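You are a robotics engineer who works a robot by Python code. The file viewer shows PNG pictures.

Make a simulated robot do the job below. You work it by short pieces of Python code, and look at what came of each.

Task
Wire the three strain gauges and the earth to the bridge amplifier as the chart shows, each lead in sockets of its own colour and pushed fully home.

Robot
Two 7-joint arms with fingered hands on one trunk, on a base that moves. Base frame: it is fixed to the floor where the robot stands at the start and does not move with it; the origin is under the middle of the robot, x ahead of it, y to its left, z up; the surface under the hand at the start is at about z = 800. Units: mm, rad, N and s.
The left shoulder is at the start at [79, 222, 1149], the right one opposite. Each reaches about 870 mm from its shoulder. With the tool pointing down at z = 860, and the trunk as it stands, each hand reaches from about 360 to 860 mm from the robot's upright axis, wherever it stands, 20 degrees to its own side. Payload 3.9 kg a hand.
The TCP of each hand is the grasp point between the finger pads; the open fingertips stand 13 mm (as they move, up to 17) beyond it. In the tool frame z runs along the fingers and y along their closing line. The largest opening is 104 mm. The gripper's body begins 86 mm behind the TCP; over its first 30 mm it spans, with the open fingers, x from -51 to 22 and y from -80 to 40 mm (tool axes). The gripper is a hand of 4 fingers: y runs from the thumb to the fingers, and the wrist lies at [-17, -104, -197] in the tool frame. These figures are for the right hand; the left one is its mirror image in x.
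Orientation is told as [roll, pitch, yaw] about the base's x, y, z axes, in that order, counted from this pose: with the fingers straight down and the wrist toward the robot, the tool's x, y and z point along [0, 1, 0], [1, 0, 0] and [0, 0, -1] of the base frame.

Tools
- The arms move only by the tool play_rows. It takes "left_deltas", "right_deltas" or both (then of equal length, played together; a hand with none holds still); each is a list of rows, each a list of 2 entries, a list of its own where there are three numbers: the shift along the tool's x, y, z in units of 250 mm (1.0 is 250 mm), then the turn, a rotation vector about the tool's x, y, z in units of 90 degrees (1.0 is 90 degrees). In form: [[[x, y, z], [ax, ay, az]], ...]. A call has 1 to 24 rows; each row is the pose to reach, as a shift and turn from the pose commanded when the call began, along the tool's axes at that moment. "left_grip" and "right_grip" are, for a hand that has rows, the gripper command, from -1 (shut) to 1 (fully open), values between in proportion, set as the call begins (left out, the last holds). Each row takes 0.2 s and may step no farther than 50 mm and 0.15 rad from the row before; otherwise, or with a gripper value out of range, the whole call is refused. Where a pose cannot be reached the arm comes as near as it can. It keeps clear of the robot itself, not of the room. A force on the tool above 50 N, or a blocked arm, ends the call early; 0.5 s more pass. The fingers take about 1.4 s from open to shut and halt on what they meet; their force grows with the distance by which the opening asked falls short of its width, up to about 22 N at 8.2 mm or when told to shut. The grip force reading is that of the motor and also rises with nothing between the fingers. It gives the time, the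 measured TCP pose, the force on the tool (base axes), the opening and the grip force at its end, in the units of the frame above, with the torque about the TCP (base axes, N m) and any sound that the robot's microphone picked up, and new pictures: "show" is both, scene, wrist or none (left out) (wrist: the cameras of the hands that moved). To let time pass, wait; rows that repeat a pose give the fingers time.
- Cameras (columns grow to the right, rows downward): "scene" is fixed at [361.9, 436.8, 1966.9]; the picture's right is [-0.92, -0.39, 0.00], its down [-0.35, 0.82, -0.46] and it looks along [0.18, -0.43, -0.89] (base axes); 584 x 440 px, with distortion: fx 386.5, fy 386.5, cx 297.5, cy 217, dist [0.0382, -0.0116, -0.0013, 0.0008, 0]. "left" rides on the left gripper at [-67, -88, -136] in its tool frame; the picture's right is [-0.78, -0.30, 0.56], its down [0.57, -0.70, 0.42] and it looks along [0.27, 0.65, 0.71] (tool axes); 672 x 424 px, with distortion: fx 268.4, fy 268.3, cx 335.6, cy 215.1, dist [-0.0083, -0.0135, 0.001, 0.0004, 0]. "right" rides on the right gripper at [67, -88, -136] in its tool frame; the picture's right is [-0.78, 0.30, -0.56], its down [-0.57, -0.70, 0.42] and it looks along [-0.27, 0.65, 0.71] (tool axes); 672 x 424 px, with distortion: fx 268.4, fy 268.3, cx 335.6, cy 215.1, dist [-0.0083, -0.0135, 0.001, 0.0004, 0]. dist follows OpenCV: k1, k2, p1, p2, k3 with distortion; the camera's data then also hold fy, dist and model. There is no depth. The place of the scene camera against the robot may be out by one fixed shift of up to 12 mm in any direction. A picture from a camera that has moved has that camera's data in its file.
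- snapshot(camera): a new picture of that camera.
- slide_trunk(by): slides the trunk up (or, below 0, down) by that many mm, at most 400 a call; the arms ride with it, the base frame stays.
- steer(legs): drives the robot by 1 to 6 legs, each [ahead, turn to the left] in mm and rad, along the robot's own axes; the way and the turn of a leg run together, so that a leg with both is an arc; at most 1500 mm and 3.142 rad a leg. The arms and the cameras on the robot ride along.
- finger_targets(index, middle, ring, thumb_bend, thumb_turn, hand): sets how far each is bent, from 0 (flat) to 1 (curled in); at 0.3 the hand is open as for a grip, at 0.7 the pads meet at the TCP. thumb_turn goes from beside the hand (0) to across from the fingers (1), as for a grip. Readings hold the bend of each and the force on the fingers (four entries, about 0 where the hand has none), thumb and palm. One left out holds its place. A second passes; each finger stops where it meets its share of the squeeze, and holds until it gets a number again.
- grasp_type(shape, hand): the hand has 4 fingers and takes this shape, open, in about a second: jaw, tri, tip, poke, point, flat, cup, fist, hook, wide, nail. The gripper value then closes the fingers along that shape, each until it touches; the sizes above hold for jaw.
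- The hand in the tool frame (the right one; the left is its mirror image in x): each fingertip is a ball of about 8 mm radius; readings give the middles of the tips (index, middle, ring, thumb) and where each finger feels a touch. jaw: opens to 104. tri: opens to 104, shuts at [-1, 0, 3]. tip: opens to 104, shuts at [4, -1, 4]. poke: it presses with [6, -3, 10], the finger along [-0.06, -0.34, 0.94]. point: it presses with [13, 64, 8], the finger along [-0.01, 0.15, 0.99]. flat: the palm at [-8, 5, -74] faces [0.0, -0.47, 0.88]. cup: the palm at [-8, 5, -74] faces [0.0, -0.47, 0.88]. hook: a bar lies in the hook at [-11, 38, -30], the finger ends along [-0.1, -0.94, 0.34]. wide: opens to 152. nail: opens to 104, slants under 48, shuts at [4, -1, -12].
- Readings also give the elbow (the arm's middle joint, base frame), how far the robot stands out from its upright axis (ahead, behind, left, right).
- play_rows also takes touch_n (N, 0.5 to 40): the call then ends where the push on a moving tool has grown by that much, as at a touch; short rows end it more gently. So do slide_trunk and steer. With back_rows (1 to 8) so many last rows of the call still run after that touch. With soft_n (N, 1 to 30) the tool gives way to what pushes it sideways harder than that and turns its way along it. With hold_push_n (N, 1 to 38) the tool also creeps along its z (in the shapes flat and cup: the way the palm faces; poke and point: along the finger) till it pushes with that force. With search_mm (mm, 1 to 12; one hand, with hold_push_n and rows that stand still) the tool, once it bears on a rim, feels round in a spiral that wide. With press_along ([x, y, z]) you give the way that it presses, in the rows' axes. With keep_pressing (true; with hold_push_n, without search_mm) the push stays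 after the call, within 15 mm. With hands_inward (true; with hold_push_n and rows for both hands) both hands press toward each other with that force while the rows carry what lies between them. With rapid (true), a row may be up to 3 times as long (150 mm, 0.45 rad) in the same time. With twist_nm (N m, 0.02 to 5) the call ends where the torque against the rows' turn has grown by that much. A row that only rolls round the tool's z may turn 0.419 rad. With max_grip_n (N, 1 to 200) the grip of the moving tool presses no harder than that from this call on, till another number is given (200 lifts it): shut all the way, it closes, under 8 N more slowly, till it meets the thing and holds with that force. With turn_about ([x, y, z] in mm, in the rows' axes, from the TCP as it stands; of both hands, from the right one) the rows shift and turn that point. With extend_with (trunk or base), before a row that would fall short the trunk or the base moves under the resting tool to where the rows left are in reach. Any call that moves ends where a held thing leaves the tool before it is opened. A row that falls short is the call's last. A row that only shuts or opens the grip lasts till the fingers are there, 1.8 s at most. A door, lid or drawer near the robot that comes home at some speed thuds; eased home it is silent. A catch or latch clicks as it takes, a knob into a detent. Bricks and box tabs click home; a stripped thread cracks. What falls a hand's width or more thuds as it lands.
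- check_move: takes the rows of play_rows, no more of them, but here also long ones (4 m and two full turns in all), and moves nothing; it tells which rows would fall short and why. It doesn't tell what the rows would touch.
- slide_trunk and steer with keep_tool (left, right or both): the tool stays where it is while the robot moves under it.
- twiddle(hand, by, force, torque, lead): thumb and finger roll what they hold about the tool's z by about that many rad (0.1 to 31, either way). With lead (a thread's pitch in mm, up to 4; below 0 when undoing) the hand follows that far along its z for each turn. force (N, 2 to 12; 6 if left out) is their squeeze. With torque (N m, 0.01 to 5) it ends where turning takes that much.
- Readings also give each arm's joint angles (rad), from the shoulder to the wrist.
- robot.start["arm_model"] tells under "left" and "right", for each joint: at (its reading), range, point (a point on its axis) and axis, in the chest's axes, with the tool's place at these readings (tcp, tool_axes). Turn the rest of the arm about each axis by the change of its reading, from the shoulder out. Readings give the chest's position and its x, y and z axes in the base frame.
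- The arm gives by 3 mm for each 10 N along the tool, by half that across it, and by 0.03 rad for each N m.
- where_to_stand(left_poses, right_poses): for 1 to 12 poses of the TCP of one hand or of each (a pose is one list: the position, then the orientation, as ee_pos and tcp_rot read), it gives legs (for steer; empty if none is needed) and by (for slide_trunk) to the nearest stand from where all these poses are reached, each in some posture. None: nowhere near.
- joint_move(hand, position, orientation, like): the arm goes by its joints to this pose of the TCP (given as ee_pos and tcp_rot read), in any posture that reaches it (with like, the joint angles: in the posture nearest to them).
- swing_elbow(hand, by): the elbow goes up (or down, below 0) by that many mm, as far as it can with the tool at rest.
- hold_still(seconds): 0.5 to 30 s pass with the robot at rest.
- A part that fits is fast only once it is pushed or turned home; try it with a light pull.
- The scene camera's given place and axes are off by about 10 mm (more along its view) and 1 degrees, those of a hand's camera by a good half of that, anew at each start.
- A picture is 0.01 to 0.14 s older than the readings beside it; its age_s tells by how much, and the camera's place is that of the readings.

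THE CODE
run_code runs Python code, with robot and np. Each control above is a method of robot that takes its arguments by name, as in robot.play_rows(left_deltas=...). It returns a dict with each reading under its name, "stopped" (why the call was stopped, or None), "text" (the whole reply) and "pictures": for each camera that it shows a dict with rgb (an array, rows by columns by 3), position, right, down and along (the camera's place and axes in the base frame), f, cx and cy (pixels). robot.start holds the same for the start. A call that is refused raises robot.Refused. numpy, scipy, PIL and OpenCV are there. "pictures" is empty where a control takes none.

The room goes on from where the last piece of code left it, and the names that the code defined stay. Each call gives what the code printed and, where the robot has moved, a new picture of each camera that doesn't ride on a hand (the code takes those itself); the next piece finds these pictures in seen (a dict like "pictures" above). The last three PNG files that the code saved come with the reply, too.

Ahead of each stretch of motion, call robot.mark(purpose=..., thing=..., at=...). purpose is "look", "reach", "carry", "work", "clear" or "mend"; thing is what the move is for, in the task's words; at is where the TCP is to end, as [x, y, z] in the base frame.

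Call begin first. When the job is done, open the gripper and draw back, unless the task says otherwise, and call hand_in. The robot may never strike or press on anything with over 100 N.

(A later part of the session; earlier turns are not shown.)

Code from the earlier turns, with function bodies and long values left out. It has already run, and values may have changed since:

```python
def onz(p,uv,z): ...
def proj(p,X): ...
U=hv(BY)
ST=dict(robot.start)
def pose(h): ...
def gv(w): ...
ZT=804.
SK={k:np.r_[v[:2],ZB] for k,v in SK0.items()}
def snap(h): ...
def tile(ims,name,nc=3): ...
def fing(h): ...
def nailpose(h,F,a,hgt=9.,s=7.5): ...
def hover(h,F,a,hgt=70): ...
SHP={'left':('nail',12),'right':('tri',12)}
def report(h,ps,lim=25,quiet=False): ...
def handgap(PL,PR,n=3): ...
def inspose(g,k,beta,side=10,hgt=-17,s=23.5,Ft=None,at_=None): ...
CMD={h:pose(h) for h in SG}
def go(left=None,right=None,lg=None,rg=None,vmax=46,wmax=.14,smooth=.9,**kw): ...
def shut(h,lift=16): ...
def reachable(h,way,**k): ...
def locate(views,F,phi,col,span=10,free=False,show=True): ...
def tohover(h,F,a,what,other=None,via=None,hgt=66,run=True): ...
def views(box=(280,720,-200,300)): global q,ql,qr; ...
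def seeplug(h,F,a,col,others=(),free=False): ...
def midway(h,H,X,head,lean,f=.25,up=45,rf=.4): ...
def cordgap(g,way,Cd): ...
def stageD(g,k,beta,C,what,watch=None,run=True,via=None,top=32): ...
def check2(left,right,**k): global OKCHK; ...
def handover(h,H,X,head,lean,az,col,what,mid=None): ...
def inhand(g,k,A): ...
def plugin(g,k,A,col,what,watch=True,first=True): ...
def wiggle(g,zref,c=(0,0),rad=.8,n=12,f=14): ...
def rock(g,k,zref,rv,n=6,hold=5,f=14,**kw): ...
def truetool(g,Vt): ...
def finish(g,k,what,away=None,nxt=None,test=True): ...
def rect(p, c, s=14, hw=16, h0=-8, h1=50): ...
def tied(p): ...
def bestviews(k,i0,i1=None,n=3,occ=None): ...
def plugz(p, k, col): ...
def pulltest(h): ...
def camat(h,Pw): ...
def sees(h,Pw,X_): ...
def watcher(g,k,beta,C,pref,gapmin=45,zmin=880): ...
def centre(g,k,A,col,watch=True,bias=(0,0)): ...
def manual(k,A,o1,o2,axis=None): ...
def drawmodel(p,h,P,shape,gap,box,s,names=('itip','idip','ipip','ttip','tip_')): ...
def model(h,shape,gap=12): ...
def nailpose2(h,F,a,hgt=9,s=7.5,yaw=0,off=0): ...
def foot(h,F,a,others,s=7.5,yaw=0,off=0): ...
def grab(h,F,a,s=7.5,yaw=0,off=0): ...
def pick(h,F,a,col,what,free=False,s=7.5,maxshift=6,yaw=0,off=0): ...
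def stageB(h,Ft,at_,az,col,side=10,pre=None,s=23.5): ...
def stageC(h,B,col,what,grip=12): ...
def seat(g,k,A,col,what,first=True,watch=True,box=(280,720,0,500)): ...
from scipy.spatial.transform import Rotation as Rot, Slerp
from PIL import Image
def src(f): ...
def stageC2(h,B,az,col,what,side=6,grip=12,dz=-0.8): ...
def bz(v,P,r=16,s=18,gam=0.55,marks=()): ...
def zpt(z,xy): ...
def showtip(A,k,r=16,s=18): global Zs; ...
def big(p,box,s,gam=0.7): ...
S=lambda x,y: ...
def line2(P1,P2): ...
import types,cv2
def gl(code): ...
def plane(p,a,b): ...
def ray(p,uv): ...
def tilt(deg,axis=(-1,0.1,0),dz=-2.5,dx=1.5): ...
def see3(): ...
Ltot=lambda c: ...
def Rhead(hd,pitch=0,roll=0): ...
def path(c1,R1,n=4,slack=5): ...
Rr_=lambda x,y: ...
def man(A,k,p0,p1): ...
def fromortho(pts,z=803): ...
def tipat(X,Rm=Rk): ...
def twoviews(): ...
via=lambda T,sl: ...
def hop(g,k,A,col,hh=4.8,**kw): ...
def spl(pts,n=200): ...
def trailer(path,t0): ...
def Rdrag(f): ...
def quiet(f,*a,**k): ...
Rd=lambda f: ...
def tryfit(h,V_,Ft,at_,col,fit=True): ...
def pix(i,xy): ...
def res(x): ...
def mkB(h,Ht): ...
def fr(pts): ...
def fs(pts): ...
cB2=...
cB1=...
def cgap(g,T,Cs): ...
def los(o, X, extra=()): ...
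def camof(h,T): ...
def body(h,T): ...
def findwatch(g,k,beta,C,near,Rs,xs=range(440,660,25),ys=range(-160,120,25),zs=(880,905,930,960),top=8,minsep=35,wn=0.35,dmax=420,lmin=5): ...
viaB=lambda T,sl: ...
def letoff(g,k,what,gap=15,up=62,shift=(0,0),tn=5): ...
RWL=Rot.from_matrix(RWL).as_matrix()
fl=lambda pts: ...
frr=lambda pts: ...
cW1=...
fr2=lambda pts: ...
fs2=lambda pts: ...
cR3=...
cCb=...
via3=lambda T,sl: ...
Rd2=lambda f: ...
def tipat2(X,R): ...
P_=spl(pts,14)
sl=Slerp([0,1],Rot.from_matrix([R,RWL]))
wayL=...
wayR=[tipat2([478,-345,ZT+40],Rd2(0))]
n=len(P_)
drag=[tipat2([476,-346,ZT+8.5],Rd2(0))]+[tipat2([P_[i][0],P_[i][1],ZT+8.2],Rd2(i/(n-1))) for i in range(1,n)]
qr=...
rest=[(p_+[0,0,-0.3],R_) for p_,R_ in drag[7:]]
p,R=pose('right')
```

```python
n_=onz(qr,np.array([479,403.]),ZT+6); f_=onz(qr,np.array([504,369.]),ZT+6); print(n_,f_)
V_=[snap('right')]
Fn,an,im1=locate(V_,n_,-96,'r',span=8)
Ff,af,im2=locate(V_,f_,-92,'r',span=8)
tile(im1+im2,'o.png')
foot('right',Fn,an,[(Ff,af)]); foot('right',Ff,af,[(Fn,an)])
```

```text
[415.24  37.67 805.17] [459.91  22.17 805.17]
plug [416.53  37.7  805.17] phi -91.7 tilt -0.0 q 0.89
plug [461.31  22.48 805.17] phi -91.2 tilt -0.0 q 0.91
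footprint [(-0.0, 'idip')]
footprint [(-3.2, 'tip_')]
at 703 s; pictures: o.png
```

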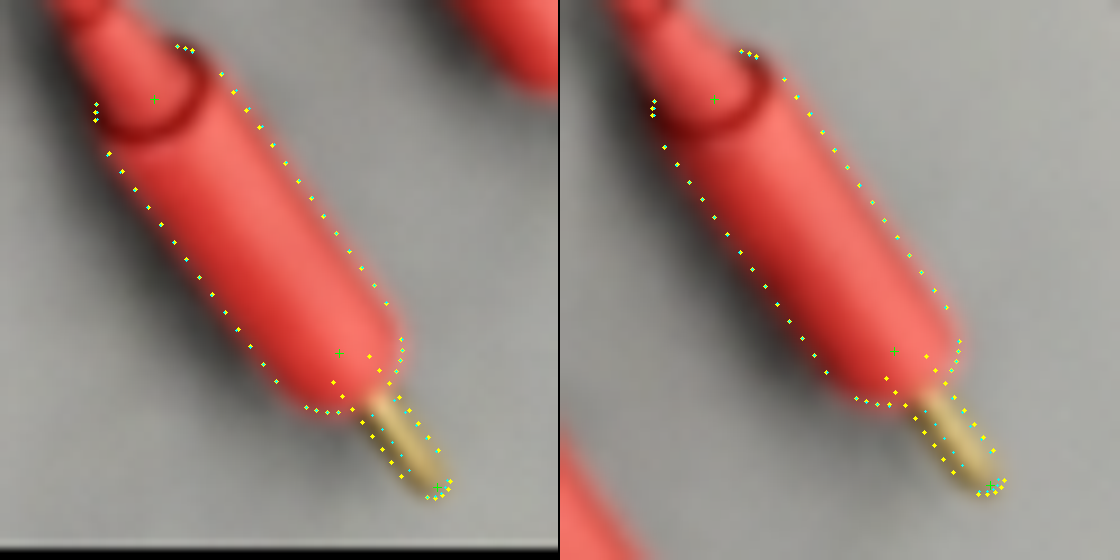

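```python
for o_ in (-3,3): print(o_,end=' '); foot('right',Fn,an,[(Ff,af)],off=o_)
for yw in (-8,8): print('yaw',yw,end=' '); foot('right',Fn,an,[(Ff,af)],yaw=yw)
p,R=CMD['right']
up=(p+np.array([0,-6,32]),R)
tohover('right',Fn,an,'red lead for gauge A',via=[up],run=False)
```

```text
-3 footprint [(3.1, 'itip'), (2.6, 'idip')]
3 footprint [(3.2, 'ttip'), (-2.6, 'idip')]
yaw -8 footprint [(0.4, 'idip')]
yaw 8 footprint [(0.0, 'idip')]
left 6 rows {}
right 6 rows {}
hands (236.4, 'tn1', 'imcp') 0
['every row is in reach']
right 1 rows {'table': (1.0, 'itip', 0)}
other hand at pick [(326.0, 'tn1', 'cam')]
at 705 s; pictures: scene
```

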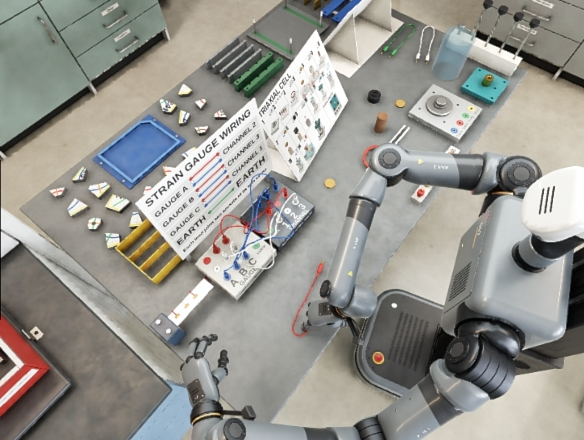

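```python
tohover('right',Fn,an,'red lead for gauge A',via=[up])
V_=[snap('right')]
Fn,an,im1=locate(V_,Fn,-92,'r',span=4)
Ff,af,im2=locate(V_,Ff,-91,'r',span=4)
tile(im1+im2,'o.png')
foot('right',Fn,an,[(Ff,af)],off=-3)
```

```text
left 6 rows {}
right 6 rows {}
hands (236.4, 'tn1', 'imcp') 0
['every row is in reach']
right 1 rows {'table': (1.0, 'itip', 0)}
other hand at pick [(326.0, 'tn1', 'cam')]
right t 709.5 stop: None p [399.9, 28.8, 853.8] F [0.9, 0.3, -0.2] T [0.01, 0.05, -0.01] gap 25.6 grip 0.1 ff [0.0, 0.0, 0.0, 0.1, 0.1, 0.0] q [1.599, 0.606, -1.569, 2.059, -2.182, 1.559, -1.063]
   err [ 0.23 -1.07  0.83] [0.52 0.24 0.08]
plug [416.25  37.23 805.17] phi -91.0 tilt -0.0 q 0.85
plug [461.05  24.24 805.17] phi -91.6 tilt -0.0 q 0.85
footprint [(3.1, 'itip'), (2.8, 'idip')]
at 709 s; pictures: scene, o.png
```

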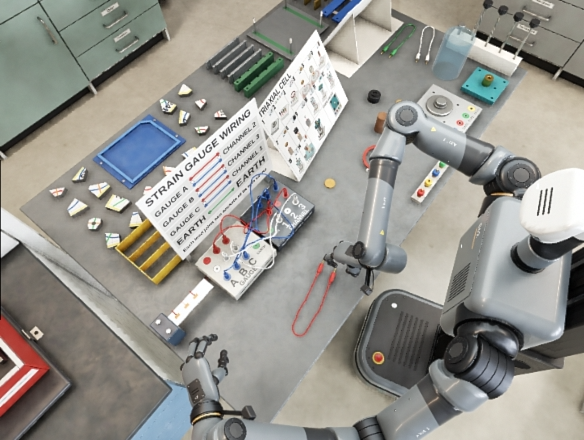

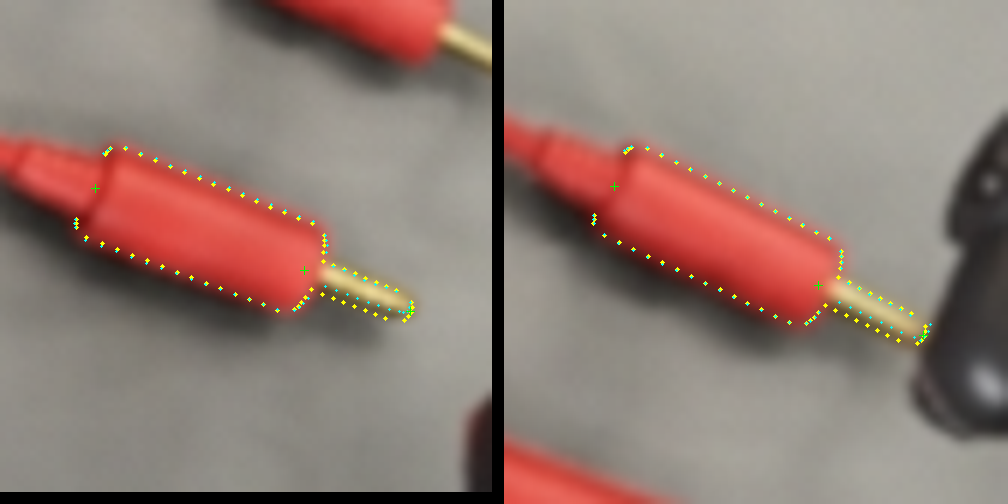

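```python
H=pick('right',Fn,an,'r','red lead for gauge A',off=-3.5)
print(H)
```

```text
plug [416.24  37.25 805.17] phi -91.0 tilt -0.0 q 0.85
right t 710.4 stop: None p [411.5, 40.7, 806.1] F [-1.1, -0.5, 0.3] T [-0.02, 0.0, 0.0] gap 22.6 grip 0.0 ff [0.0, 0.1, 0.0, 0.1, 0.1, 0.0] q [1.543, 0.517, -1.641, 1.944, -2.267, 1.499, -1.066]
   err [-1.16 -0.04 -1.87] [-0.22  0.05  0.23]
right t 712.1 stop: stopped in row 6 (right hand): the force on the tool changed by as much as was asked; the commanded pose now lies on the row's line, as far along as the tool got p [414.3, 41.1, 795.7] F [0.4, 0.4, 0.0] T [0.05, -0.01, -0.01] gap 23.0 grip 0.1 ff [0.1, 0.0, 0.0, 0.0, 1.2, 0.0] q [1.529, 0.503, -1.658, 1.923, -2.288, 1.485, -1.059]
  !! ["stopped in row 6 (right hand): the force on the tool changed by as much as was asked; the commanded pose now lies on the row's line, as far along as the tool got"]
right bend [0.72, 0.93, 0.95, 0.5, 1.0] ff [0.1, 0.0, 0.0, 0.0, 1.2, 0.0] tips [9.5, 18.3, -12.1] [-0.4, -19.7, -13.2] touch [None, None, None, [6.8, -15.4, -4.3]] gap 23.0 F [-0.1, -0.1, 0.12]
(array([434.16,  46.68, 807.78]), array([394.94,  44.76, 808.9 ])) aim [416.38  44.75 805.17]
tips above table 9.2
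right t 713.8 stop: None p [413.1, 41.3, 795.9] F [0.5, -0.1, 2.5] T [0.01, -0.01, 0.0] gap 8.7 grip 5.0 ff [5.0, 0.0, 0.1, 0.0, 4.3, 0.0] q [1.527, 0.503, -1.66, 1.925, -2.29, 1.485, -1.058]
right bend [0.75, 0.97, 0.99, 0.5, 1.0] ff [5.0, 0.0, 0.1, 0.0, 4.3, 0.0] tips [8.0, 9.0, -12.0] [-0.1, -15.7, -13.9] touch [[7.4, 5.0, -10.2], None, None, [2.4, -8.4, -10.3]] gap 8.7 F [0.15, 0.06, 2.3]
right t 714.6 stop: None p [412.9, 42.2, 809.7] F [0.2, 0.2, -0.6] T [-0.02, -0.02, -0.03] gap 7.1 grip 4.8 ff [4.3, 0.0, 0.1, 0.0, 4.1, 0.0] q [1.55, 0.524, -1.637, 1.948, -2.26, 1.497, -1.07]
right bend [0.75, 0.99, 1.0, 0.5, 1.0] ff [4.3, 0.0, 0.1, 0.0, 4.1, 0.0] tips [8.0, 9.0, -12.0] [-0.5, -14.9, -13.3] touch [[5.9, 2.1, -12.4], None, None, [1.8, -8.0, -12.3]] gap 7.1 F [0.15, 0.06, 2.3]
held F [-5.12 -0.26 -9.76] a [-0.95  0.3   0.01] tip [-21.36   4.79  -9.59] theta 0.6 side 17.3 grip s 9.5
(array([-5.12, -0.26, -9.76]), array([-0.95,  0.3 ,  0.01]))
at 715 s; pictures: scene, o.png
```

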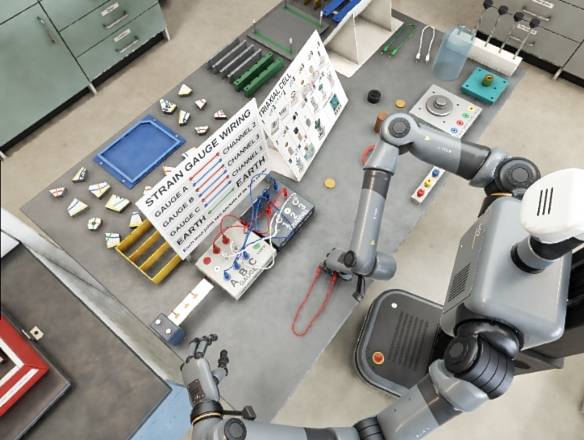

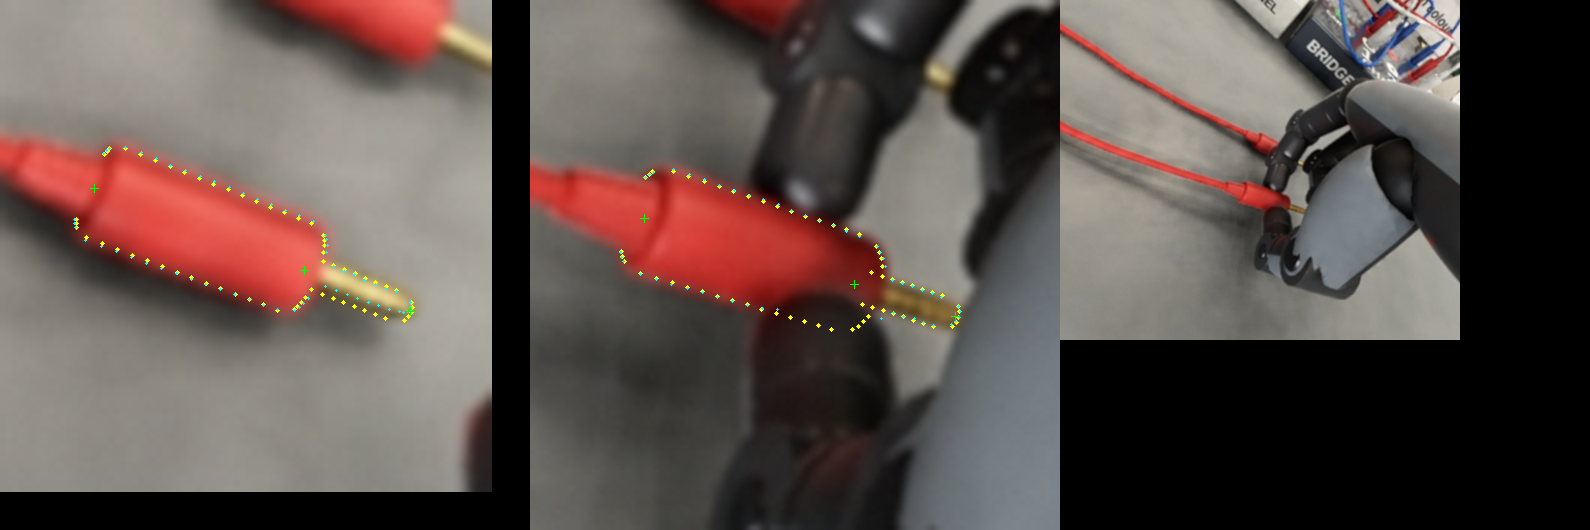

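```python
X=[490,20,905]
mid=midway('right',H,X,-3,37)
H2=handover('right',H,X,-3,37,30,'r','red lead for gauge A',mid=mid)
Image.fromarray(np.hstack([snap('left')['rgb'],snap('right')['rgb']])).save('o.png')
```

```text
left 10 rows {}
right 10 rows {}
hands (45.5, 'tn1', 'tip_') 9
['every row is in reach']
left t 717.1 stop: None p [496.9, 78.2, 965.5] F [-0.2, -0.6, -0.8] T [-0.03, -0.02, -0.01] gap 24.1 grip 0.1 ff [0.0, 0.0, 0.0, 0.1, 0.1, 0.0] q [0.017, 0.483, -0.143, 2.393, 0.972, -1.03, 0.293]
   err [0.59 1.28 0.64] [-0.15 -0.19  0.12]
right t 717.1 stop: None p [493.1, 28.0, 901.0] F [-0.1, -1.0, -0.8] T [0.0, -0.01, 0.0] gap 7.1 grip 5.3 ff [4.2, 0.1, 0.0, 0.0, 4.3, 0.1] q [1.265, 1.143, -1.396, 2.129, -2.412, 0.677, -0.806]
   err [ 0.78 -2.57 -1.86] [ 0.12  0.06 -0.2 ]
right bend [0.75, 0.99, 1.0, 0.5, 1.0] ff [4.2, 0.1, 0.0, 0.0, 4.3, 0.1] tips [8.7, 8.3, -12.3] [0.1, -13.5, -12.5] touch [[6.5, 4.0, -12.0], None, None, [2.4, -8.3, -12.0]] gap 7.1 F [0.15, 0.06, 2.3]

held F [-4.98  1.39 -7.59] a [-0.95  0.29 -0.07] tip [-21.19   6.39  -8.78] theta -4.2 side 17.1 grip s None
plug axis [-0.04 -0.66 -0.75]
at 717 s; pictures: scene, p.png, o.png
```

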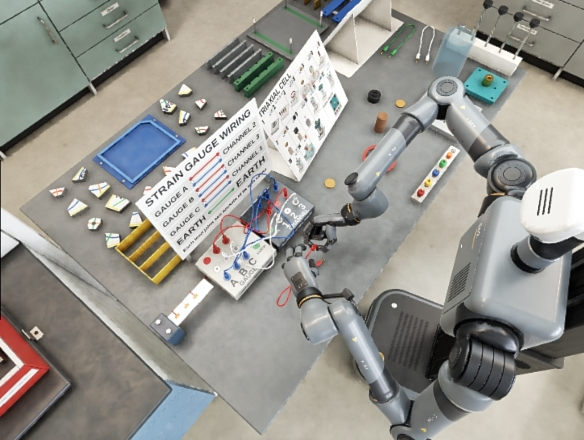

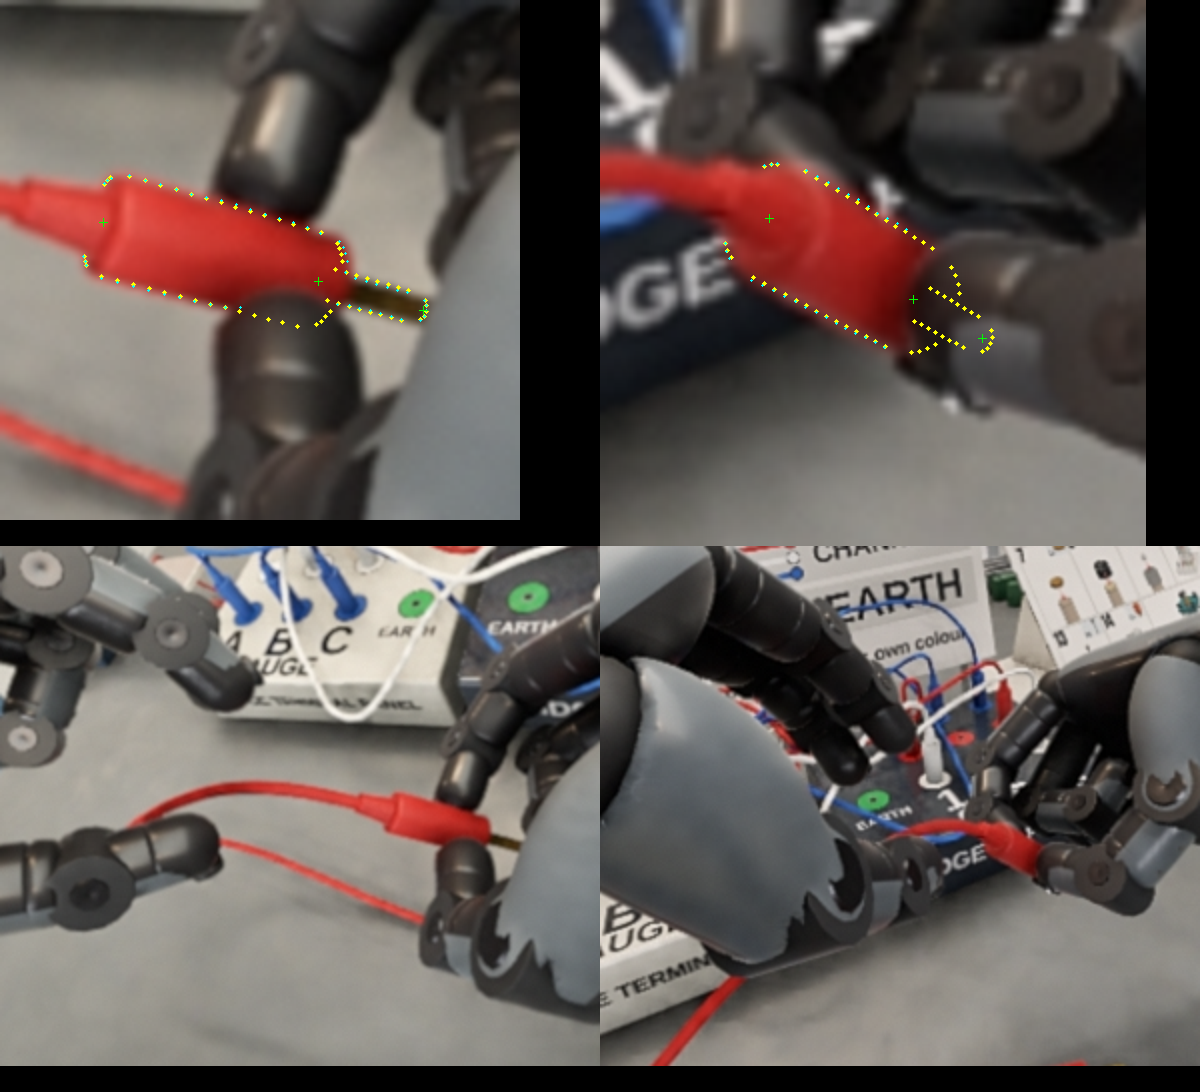

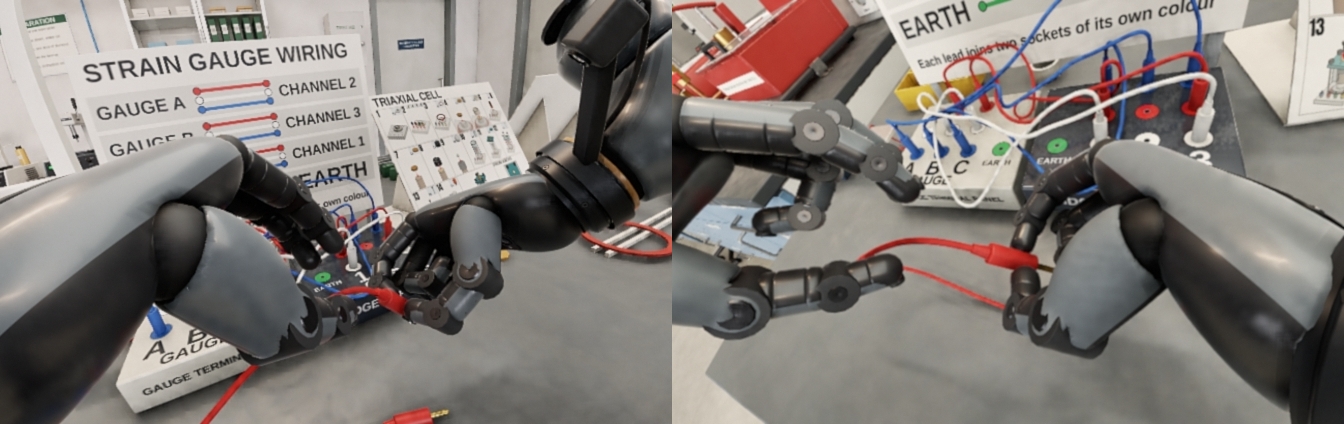

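```python
robot.mark(purpose="reach",thing="red lead for gauge A",at=[492,35,925])
B=stageB('right',*H2,30,'r',s=22.5)
```

```text
gap [(2.1, 'mn', 'itip'), (2.3, 'mtip', 'itip')]
left t 718.4 stop: None p [490.4, 35.6, 922.1] F [0.4, 0.8, 0.1] T [0.01, -0.02, 0.03] gap 25.2 grip 0.1 ff [0.0, 0.0, 0.1, 0.1, 0.0, 0.1] q [-0.054, 0.379, -0.284, 2.335, 0.855, -0.916, 0.262]
   err [-0.37 -0.15  0.41] [0.25 0.05 0.04]
right bend [0.75, 0.99, 1.0, 0.5, 1.0] ff [4.4, 0.1, 0.1, 0.0, 4.3, 0.1] tips [8.7, 8.3, -12.3] [0.1, -13.5, -12.5] touch [[5.9, 3.0, -11.4], None, None, [2.2, -8.2, -12.2]] gap 7.1 F [0.15, 0.06, 2.3]
held F [-4.38  0.07 -9.28] a [-0.95  0.3   0.03] tip [-20.57   5.21  -8.76] theta 1.8 side 17.6 grip s None
in placer [ 0.53 -2.54 25.57] [ 0.09 -0.21  0.97] off [-3.41  0.91 -0.33]
at 719 s; pictures: scene, o.png
```

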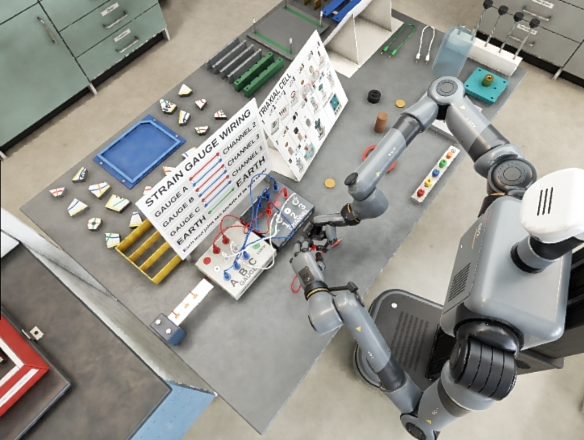

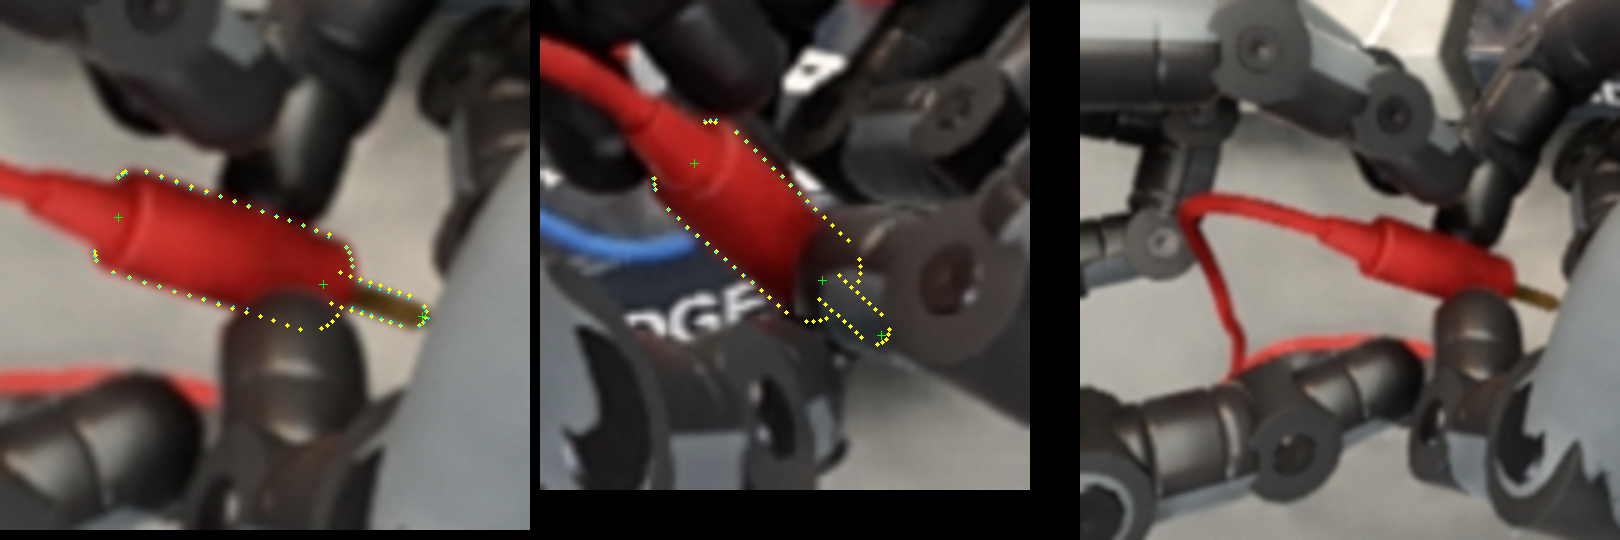

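```python
C=stageC('right',B,'r','red lead for gauge A')
print(C)
q=snap('scene'); ql=snap('left'); qr=snap('right')
tile([big(ql,(0,0,672,424),1),big(qr,(0,0,672,424),1)],'p.png')
```

```text
left bend [0.67, 0.73, 0.99, 0.68, 1.0] ff [6.7, 2.2, 0.0, 0.0, 9.9, 0.0] tips [-8.1, 10.7, 4.4] [1.1, -10.6, 2.1] touch [[-4.7, 7.1, 3.1], [6.3, 0.3, 1.9], None, [-0.5, -7.8, 6.3]] gap 2.0 F [0.37, 1.36, 1.16]
right bend [0.75, 0.99, 1.0, 0.5, 1.0] ff [5.7, 0.0, 0.0, 0.0, 11.0, 0.1] tips [8.7, 8.3, -12.3] [-0.9, -13.8, -13.1] touch [[6.3, 3.6, -11.2], None, None, [2.4, -10.7, -10.2]] gap 5.8 F [-0.55, -1.31, -1.27]
left bend [0.66, 0.73, 1.0, 0.68, 1.0] ff [7.0, 2.0, 0.1, 0.1, 7.4, 0.1] tips [-7.2, 11.0, 4.7] [0.7, -9.9, 2.4] touch [[-5.3, 6.9, 4.0], [5.0, -0.4, 0.8], None, [0.8, -4.1, 3.4]] gap 0.0 F [0.37, 1.36, 1.16]
held F [ 5.68 -1.89 28.58] a [ 0.16 -0.13  0.98] tip [ 8.4  -4.08 45.21] theta 80.7 side -7.4 grip s 25.1
(array([ 5.68, -1.89, 28.58]), array([ 0.16, -0.13,  0.98]))
at 724 s; pictures: scene, o.png, p.png
```

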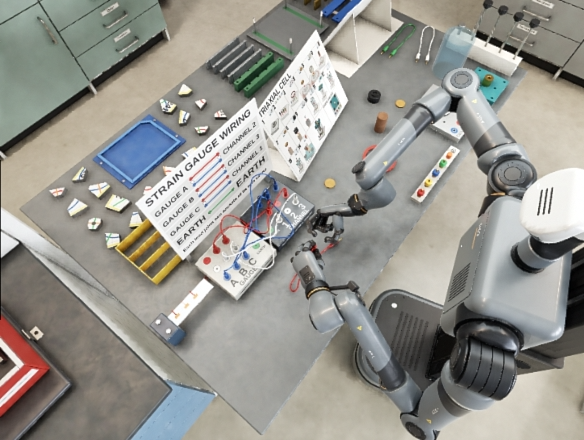

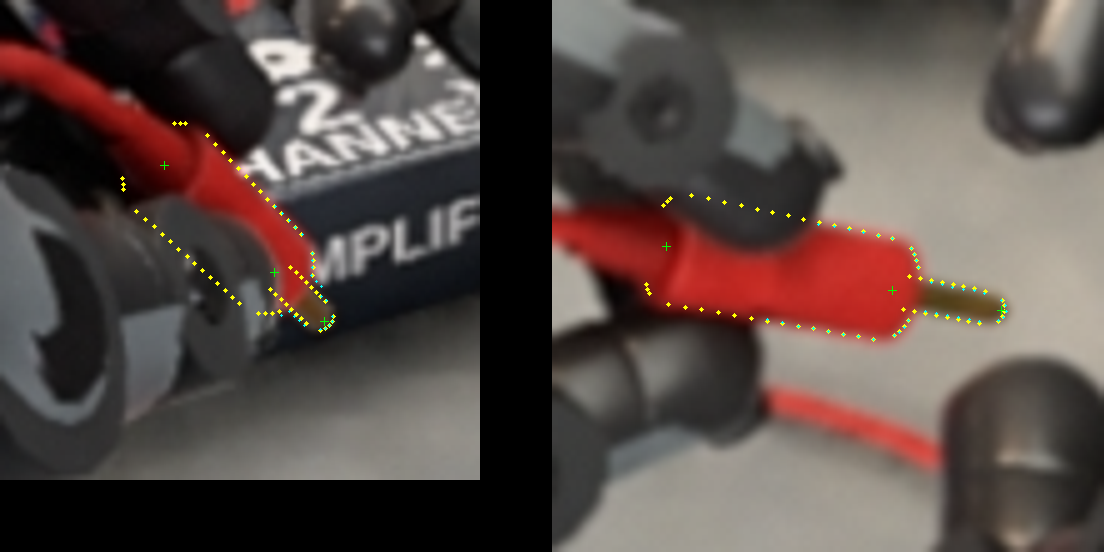

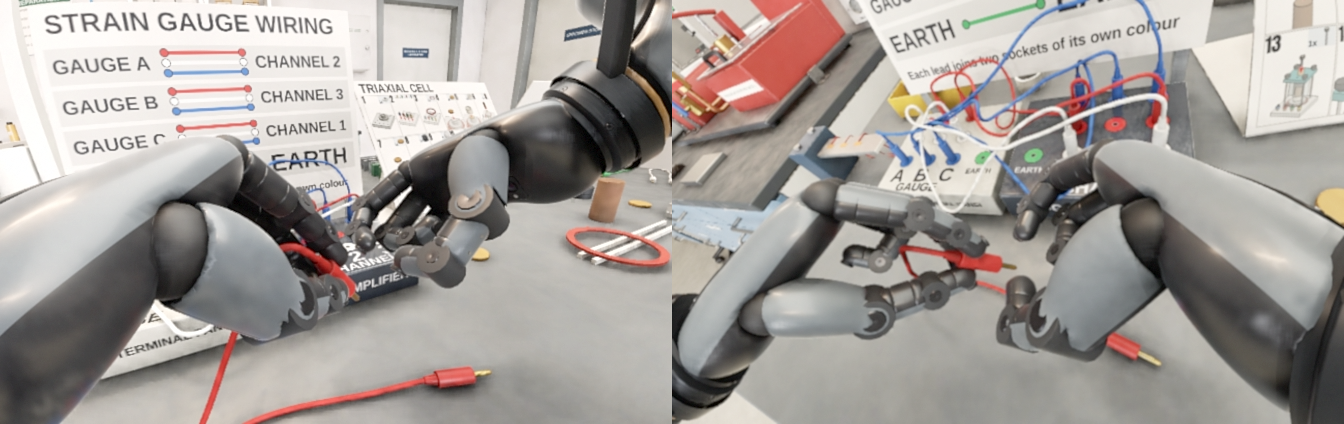

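```python
V_=[snap('left')]
g0=onz(V_[0],np.array([473,375.]),ZT+6); print(g0)
F,a,ims=locate(V_,g0,-100,'r',span=8)
tile(ims,'o.png')
cW2=np.array([[733,135,890],[727,140,912],[705,130,915],[683,114,910],[645,64,895],[617,27,890],[626,-28,900],[631,-74,905],[622,-110,908],[615,-130,890]],float)
cBr=np.array([[773,124,890],[770,110,915],[750,75,925],[700,45,922],[682,44,920]],float)
CORDS=[cB2,cB1,cW1[[1,4,5,6,7,8,9]],cCb,cR3,cW2,cBr]
SHP['left']=('tri',8); k='Ar'
for beta in (45,30,15,0,-15,-30):
    T=inspose('left',k,beta,hgt=-17,Ft=C[0],at_=C[1]); o=camof('left',inspose('left',k,beta,hgt=7,Ft=C[0],at_=C[1]))
    print(beta,T[0].round(0),cgap('left',T,[cB2,cW2,cBr]),'los',round(los(o,SK[k]),1),'cam',o.round(0),end=' '); report('left',[T])
```

```text
[440.55 -65.75 805.17]
plug [441.83 -65.91 805.17] phi -121.7 tilt -0.0 q 0.69
45 [784. 163. 873.] [(36.1, 'tbase'), (7.0, 'tmcp'), (20.1, 'tip_')] los 19.4 cam [ 713.   73. 1030.] left 1 rows {'boxes': (12.7, 'tn2', 0), 'plugBr': (18.0, 'tip_', 0), 'plugBw': (22.6, 'tmcp', 0)}
30 [784. 163. 873.] [(30.2, 'tbase'), (11.9, 'tmcp'), (25.3, 'tip_')] los 27.3 cam [ 692.   94. 1030.] left 1 rows {'boxes': (12.7, 'tn2', 0), 'chart': (22.9, 'ipip', 0), 'plugBr': (21.4, 'tn1', 0)}
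15 [784. 164. 873.] [(27.1, 'tbase'), (20.7, 'tmcp'), (30.4, 'tip_')] los 28.0 cam [ 677.  121. 1030.] left 1 rows {'boxes': (12.7, 'tn2', 0), 'chart': (22.2, 'ipip', 0), 'plugBr': (23.2, 'itip', 0)}
0 [783. 164. 873.] [(30.0, 'tbase'), (30.9, 'tmcp'), (27.3, 'idip')] los 36.1 cam [ 669.  150. 1030.] left 1 rows {'boxes': (12.7, 'tn2', 0), 'chart': (22.1, 'mpip', 0), 'plugBr': (20.4, 'itip', 0)}
-15 [783. 165. 873.] [(38.3, 'tbase'), (41.2, 'tmcp'), (22.5, 'idip')] los 36.2 cam [ 670.  181. 1030.] left 1 rows {'boxes': (12.7, 'tn2', 0), 'chart': (17.0, 'rpip', 0), 'plugBr': (18.1, 'itip', 0)}
-30 [783. 165. 873.] [(49.2, 'tmcp'), (47.3, 'tip_'), (17.9, 'idip')] los 37.4 cam [ 678.  210. 1030.] left 1 rows {'boxes': (12.7, 'tn2', 0), 'chart': (9.8, 'rmcp', 0), 'plugBr': (15.4, 'idip', 0)}
at 724 s; pictures: o.png
```

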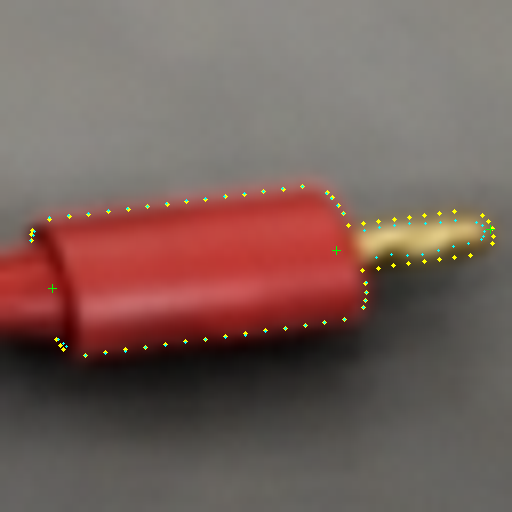

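```python
SHP['right']=('nail',6)
Ws=findwatch('left','Ar',5,C,np.array([610,130,940]),[(hd,pt,rl) for hd in (-30,-15,0,15) for pt in (0,-20) for rl in (20,35,50)],xs=range(560,680,20),ys=range(20,180,20),zs=(920,940,960,980),top=14,wn=1.2,minsep=25,lmin=4)
```

```text
[580. 160. 980.] (-30, -20, 20) dist 402 sep -28 los 8.4 gap 48
[660.  60. 960.] (0, 0, 50) dist 371 sep 26 los 9.1 gap 58
[640.  40. 940.] (15, 0, 35) dist 374 sep 25 los 6.5 gap 73
[640.  40. 940.] (0, 0, 50) dist 380 sep 27 los 7.0 gap 84
[660.  60. 980.] (0, 0, 50) dist 385 sep 26 los 11.4 gap 53
[660.  40. 960.] (15, 0, 35) dist 376 sep 28 los 12.4 gap 67
[660.  40. 960.] (0, 0, 50) dist 381 sep 29 los 11.3 gap 77
[640.  40. 960.] (15, 0, 35) dist 387 sep 25 los 8.4 gap 68
[640.  20. 920.] (15, 0, 35) dist 371 sep 28 los 8.8 gap 99
[640.  40. 960.] (0, 0, 50) dist 392 sep 27 los 7.6 gap 78
[660.  20. 940.] (0, 0, 35) dist 366 sep 26 los 8.4 gap 98
[660.  20. 940.] (-15, 0, 50) dist 373 sep 27 los 7.3 gap 105
[640.  20. 940.] (15, 0, 35) dist 383 sep 28 los 9.4 gap 93
[640.  20. 940.] (15, 0, 50) dist 390 sep 35 los 14.9 gap 97
at 724 s; pictures: none, as the robot has not moved
```

```python
Ws=findwatch('left','Ar',-12,C,np.array([580,60,945]),[(hd,pt,rl) for hd in (-30,-15,0,15) for pt in (0,) for rl in (20,35,50)],xs=range(550,650,15),ys=range(20,140,15),zs=(925,940,955,970),top=14,wn=1.2,minsep=25,lmin=4,dmax=460)
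```

```text
[595.  65. 940.] (-30, 0, 50) dist 394 sep 25 los 4.7 gap 114
[595.  65. 925.] (-30, 0, 50) dist 385 sep 25 los 6.5 gap 120
[580.  80. 925.] (0, 0, 35) dist 389 sep 25 los 4.6 gap 95
[640.  65. 940.] (15, 0, 35) dist 363 sep 38 los 4.4 gap 82
[610.  35. 925.] (15, 0, 50) dist 391 sep 46 los 7.9 gap 125
[580.  50. 925.] (-30, 0, 50) dist 401 sep 27 los 4.7 gap 139
[640.  50. 940.] (15, 0, 35) dist 369 sep 41 los 5.3 gap 96
[580.  80. 925.] (-15, 0, 50) dist 396 sep 27 los 4.4 gap 109
[640.  35. 925.] (15, 0, 50) dist 373 sep 50 los 14.5 gap 120
[625.  35. 940.] (15, 0, 50) dist 390 sep 48 los 12.1 gap 116
[625.  35. 940.] (15, 0, 35) dist 385 sep 41 los 4.4 gap 112
[640.  50. 940.] (0, 0, 50) dist 375 sep 42 los 5.1 gap 106
[625.  50. 955.] (15, 0, 35) dist 388 sep 39 los 4.3 gap 94
[595.  95. 925.] (-15, 0, 50) dist 380 sep 25 los 6.3 gap 91
at 724 s; pictures: none, as the robot has not moved
```

```python
Tins=inspose('left','Ar',-12,hgt=9,Ft=C[0],at_=C[1])
p,R=CMD['left']; sl=Slerp([0,1],Rot.from_matrix([R,Tins[1]]))
oth=[(np.array([548,150,940.]),sl(0.75).as_matrix())]
p,R=CMD['right']; Hh=hover('right',F,a,66); print(Hh[0],p)
SHP['left']=('tri',8); SHP['right']=('nail',24)
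check2(oth,[Hh]); print(handgap(oth[-1],nailpose('right',F,a),1))
```

```text
[423.31 -64.24 852.97] [484.6   -1.09 916.66]
left 9 rows {}
right 9 rows {}
hands (32.9, 'itip', 'itip') 0
['every row is in reach']
[(125.1, 'tn1', 'cam')]
at 724 s; pictures: scene
```

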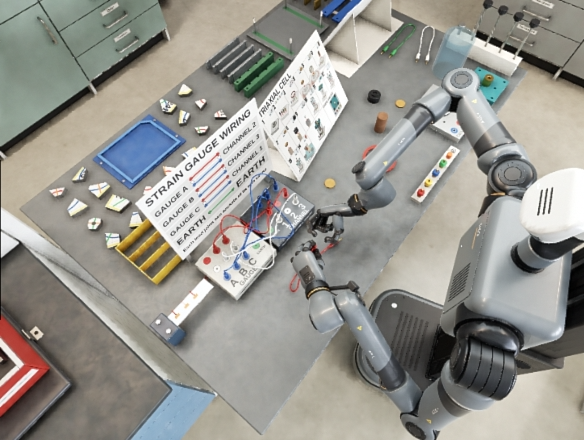

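```python
robot.mark(purpose="reach",thing="red lead for channel 2",at=[float(v) for v in nailpose('right',F,a)[0]])
r=go(left=oth,right=[Hh],lg=-1,max_grip_n=12,vmax=40,wmax=0.125); fing('left')
V_=[snap('right')]
Image.fromarray(big(V_[0],(0,0,672,424),2)).save('p.png')
F1,a1=seeplug('right',F,a,'r')
print(src(shut))
```

```text
left t 726.0 stop: None p [547.7, 149.8, 940.2] F [0.4, -0.1, -0.7] T [0.02, -0.03, -0.07] gap 0.0 grip 8.6 ff [7.1, 2.1, 0.0, 0.0, 7.4, 0.1] q [0.246, 0.658, -0.141, 2.206, 0.948, -1.279, 0.283]
   err [-0.3 -0.2  0.2] [0.07 0.07 0.1 ]
right t 726.0 stop: None p [422.7, -65.2, 854.4] F [-0.2, 0.4, -0.1] T [0.0, -0.04, -0.02] gap 24.4 grip 0.1 ff [0.1, 0.0, 0.0, 0.0, 0.0, 0.0] q [1.527, 0.777, -1.567, 2.051, -2.077, 1.735, -0.789]
   err [-0.61 -0.96  1.43] [-0.32 -0.01 -0.17]
left bend [0.66, 0.73, 1.0, 0.68, 1.0] ff [7.1, 2.1, 0.0, 0.0, 7.4, 0.1] tips [-7.2, 11.0, 4.7] [0.7, -9.9, 2.4] touch [[-5.5, 6.3, 3.9], [5.0, -0.4, 1.2], None, [1.0, -3.7, 2.7]] gap 0.0 F [0.37, 1.36, 1.16]
numpy/_core/fromnumeric.py:3860: RuntimeWarning: Mean of empty slice.
  return _methods._mean(a, axis=axis, dtype=dtype,
numpy/_core/_methods.py:144: RuntimeWarning: invalid value encountered in scalar divide
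  ret = ret.dtype.type(ret / rcount)
plug [444.88 -60.5  805.17] phi -121.8 tilt -0.0 q nan
footprint []
upd robot play_rows () h '_deltas' + Z 3 * h '_grip' + -1 5 3 ('max_grip_n', 'hold_push_n') () () r brief h () fing h () pose h () CMD h rel h 0 0 lift 8 ('step',) () r fing h ()
None
at 726 s; pictures: scene, p.png, o.png
```

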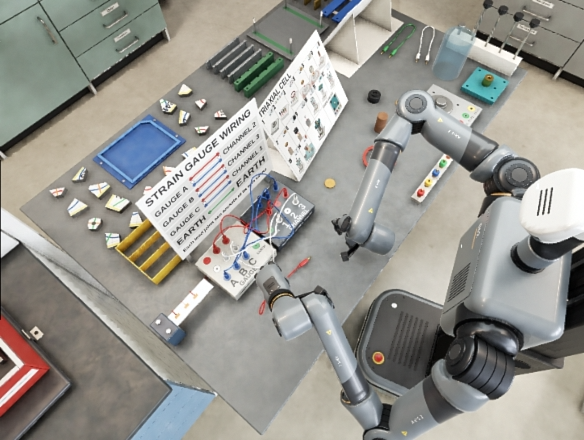

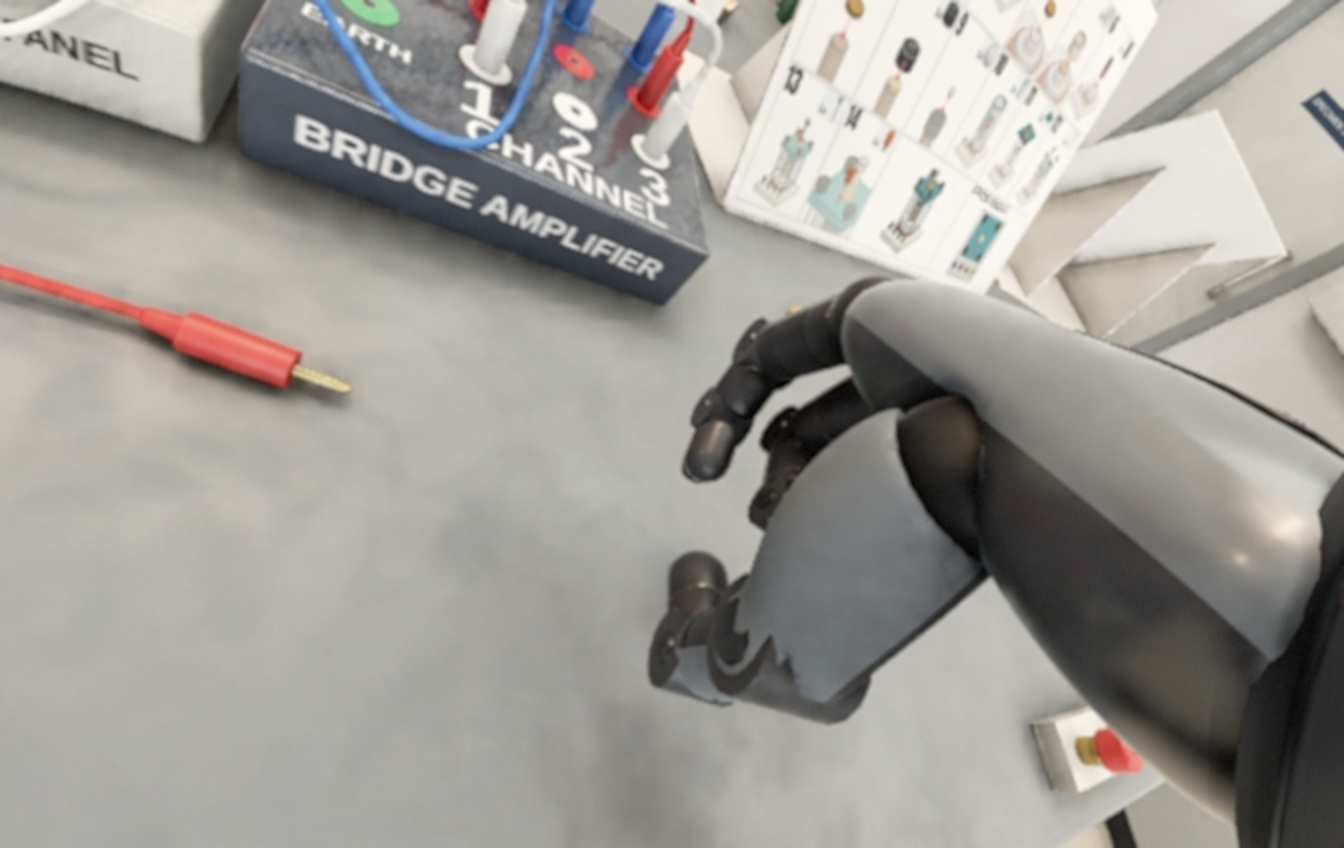

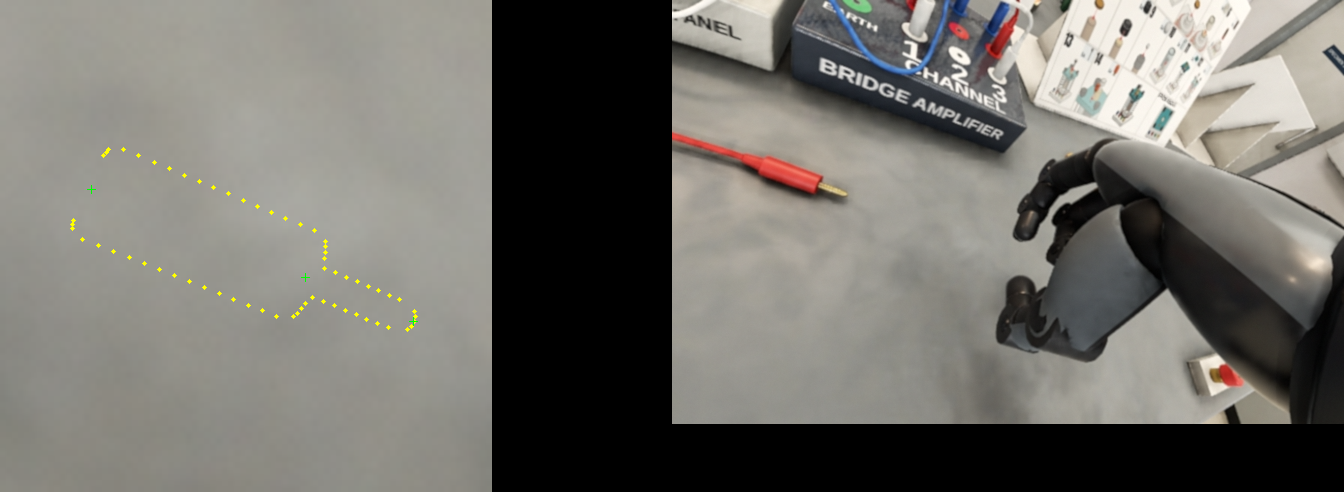

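```python
g0=onz(V_[0],np.array([146,185.]),ZT+6); print(g0)
F,a,ims=locate(V_,g0,-125,'r',span=8); tile(ims,'o.png')
Hh=hover('right',F,a,66); T=nailpose('right',F,a)
check2([CMD['left']],[Hh]); report('right',[T]); print(handgap(CMD['left'],T,2),handgap(CMD['left'],Hh,2), F@U)
```

```text
[507.32  30.46 805.17]
plug [507.98  30.45 805.17] phi -117.2 tilt -0.0 q 0.97
left 4 rows {}
right 4 rows {}
hands (26.4, 'cam', 'wrist') 3
['every row is in reach']
right 1 rows {'table': (1.0, 'itip', 0)}
[(26.6, 'tip_', 'cam'), (26.7, 'tn1', 'cam')] [(26.4, 'cam', 'wrist'), (30.1, 'tbase', 'cam')] 480.5001459703065
at 726 s; pictures: scene, o.png
```

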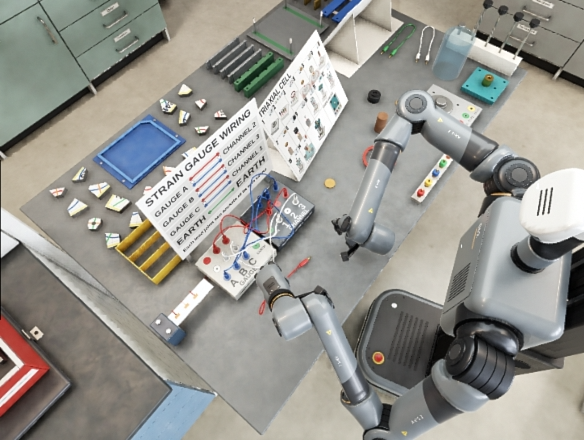

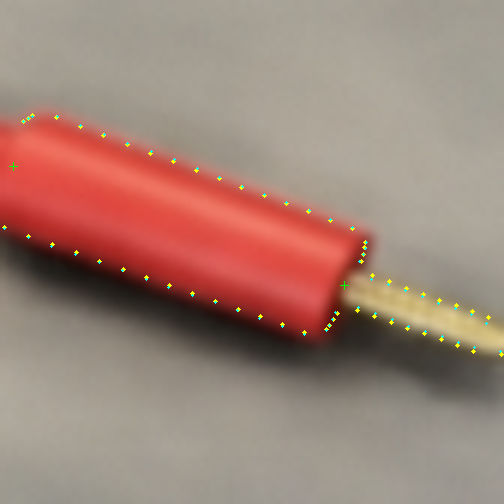

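```python
Hh=hover('right',F,a,52)
print(handgap(CMD['left'],Hh,2))
robot.mark(purpose="reach",thing="red lead for channel 2",at=[float(v) for v in T[0]])
r=go(right=[Hh],vmax=36)
H=pick('right',F,a,'r','red lead for channel 2')
print(H)
```

```text
[(29.4, 'cam', 'wrist'), (32.0, 'tmcp', 'cam')]
right t 727.6 stop: None p [487.7, 32.3, 839.2] F [0.1, -0.5, -1.1] T [0.02, -0.01, 0.01] gap 24.4 grip 0.1 ff [0.0, 0.0, 0.0, 0.1, 0.0, 0.0] q [1.546, 0.471, -1.543, 1.627, -2.1, 1.653, -0.976]
   err [-1.7   1.67  0.23] [0.21 0.27 0.28]
plug [508.    27.75 805.17] phi -116.1 tilt -0.0 q 0.62
right t 728.5 stop: None p [509.3, 29.2, 805.9] F [0.1, 0.0, 0.1] T [-0.03, 0.0, 0.02] gap 24.4 grip 0.0 ff [0.0, 0.0, 0.0, 0.0, 0.1, 0.0] q [1.506, 0.436, -1.581, 1.531, -2.143, 1.58, -1.018]
   err [ 0.28 -1.11 -2.07] [-0.04  0.32 -0.21]
right t 730.2 stop: stopped in row 6 (right hand): the force on the tool changed by as much as was asked; the commanded pose now lies on the row's line, as far along as the tool got p [509.2, 30.0, 796.0] F [0.3, 0.3, 0.3] T [-0.02, 0.0, 0.04] gap 24.7 grip 0.2 ff [0.8, 0.1, 0.0, 0.1, 0.1, 0.0] q [1.492, 0.421, -1.595, 1.513, -2.157, 1.564, -1.011]
  !! ["stopped in row 6 (right hand): the force on the tool changed by as much as was asked; the commanded pose now lies on the row's line, as far along as the tool got"]
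right bend [0.72, 0.93, 0.95, 0.5, 1.0] ff [0.8, 0.1, 0.0, 0.1, 0.1, 0.0] tips [8.5, 19.1, -12.4] [1.0, -21.4, -13.5] touch [[8.9, 18.1, -4.6], None, None, None] gap 24.7 F [-0.55, -1.31, -1.27]
(array([529.59,  25.23, 808.34]), array([492.79,  43.74, 809.54])) aim [511.3   34.48 805.17]
tips above table 9.8
right t 732.1 stop: None p [508.7, 29.8, 795.6] F [-0.8, -0.4, 2.1] T [0.02, -0.01, 0.05] gap 7.7 grip 4.7 ff [5.3, 0.1, 0.1, 0.1, 5.7, 0.0] q [1.492, 0.422, -1.595, 1.513, -2.157, 1.562, -1.009]
right bend [0.75, 0.99, 1.0, 0.5, 1.0] ff [5.3, 0.1, 0.1, 0.1, 5.7, 0.0] tips [8.4, 7.8, -12.0] [0.2, -14.8, -14.0] touch [[6.4, 3.0, -10.9], None, None, [3.1, -9.0, -11.3]] gap 7.7 F [-0.12, -0.55, 3.14]
right t 732.9 stop: None p [508.9, 29.8, 809.1] F [-0.3, 0.4, 0.1] T [0.01, 0.0, 0.01] gap 7.4 grip 4.7 ff [4.0, 0.0, 0.0, 0.0, 3.8, 0.0] q [1.515, 0.44, -1.58, 1.536, -2.136, 1.581, -1.018]
right bend [0.75, 0.99, 1.0, 0.5, 1.0] ff [4.0, 0.0, 0.0, 0.0, 3.8, 0.0] tips [8.4, 7.8, -12.0] [0.2, -14.8, -14.0] touch [[5.9, 2.6, -12.4], None, None, [1.8, -8.4, -11.8]] gap 7.4 F [-0.12, -0.55, 3.14]
held F [ -1.76  -1.38 -10.29] a [-0.97  0.25 -0.04] tip [-18.22   2.79 -11.02] theta -2.5 side 14.2 grip s 6.0
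(array([ -1.76,  -1.38, -10.29]), array([-0.97,  0.25, -0.04]))
at 733 s; pictures: scene, o.png
```

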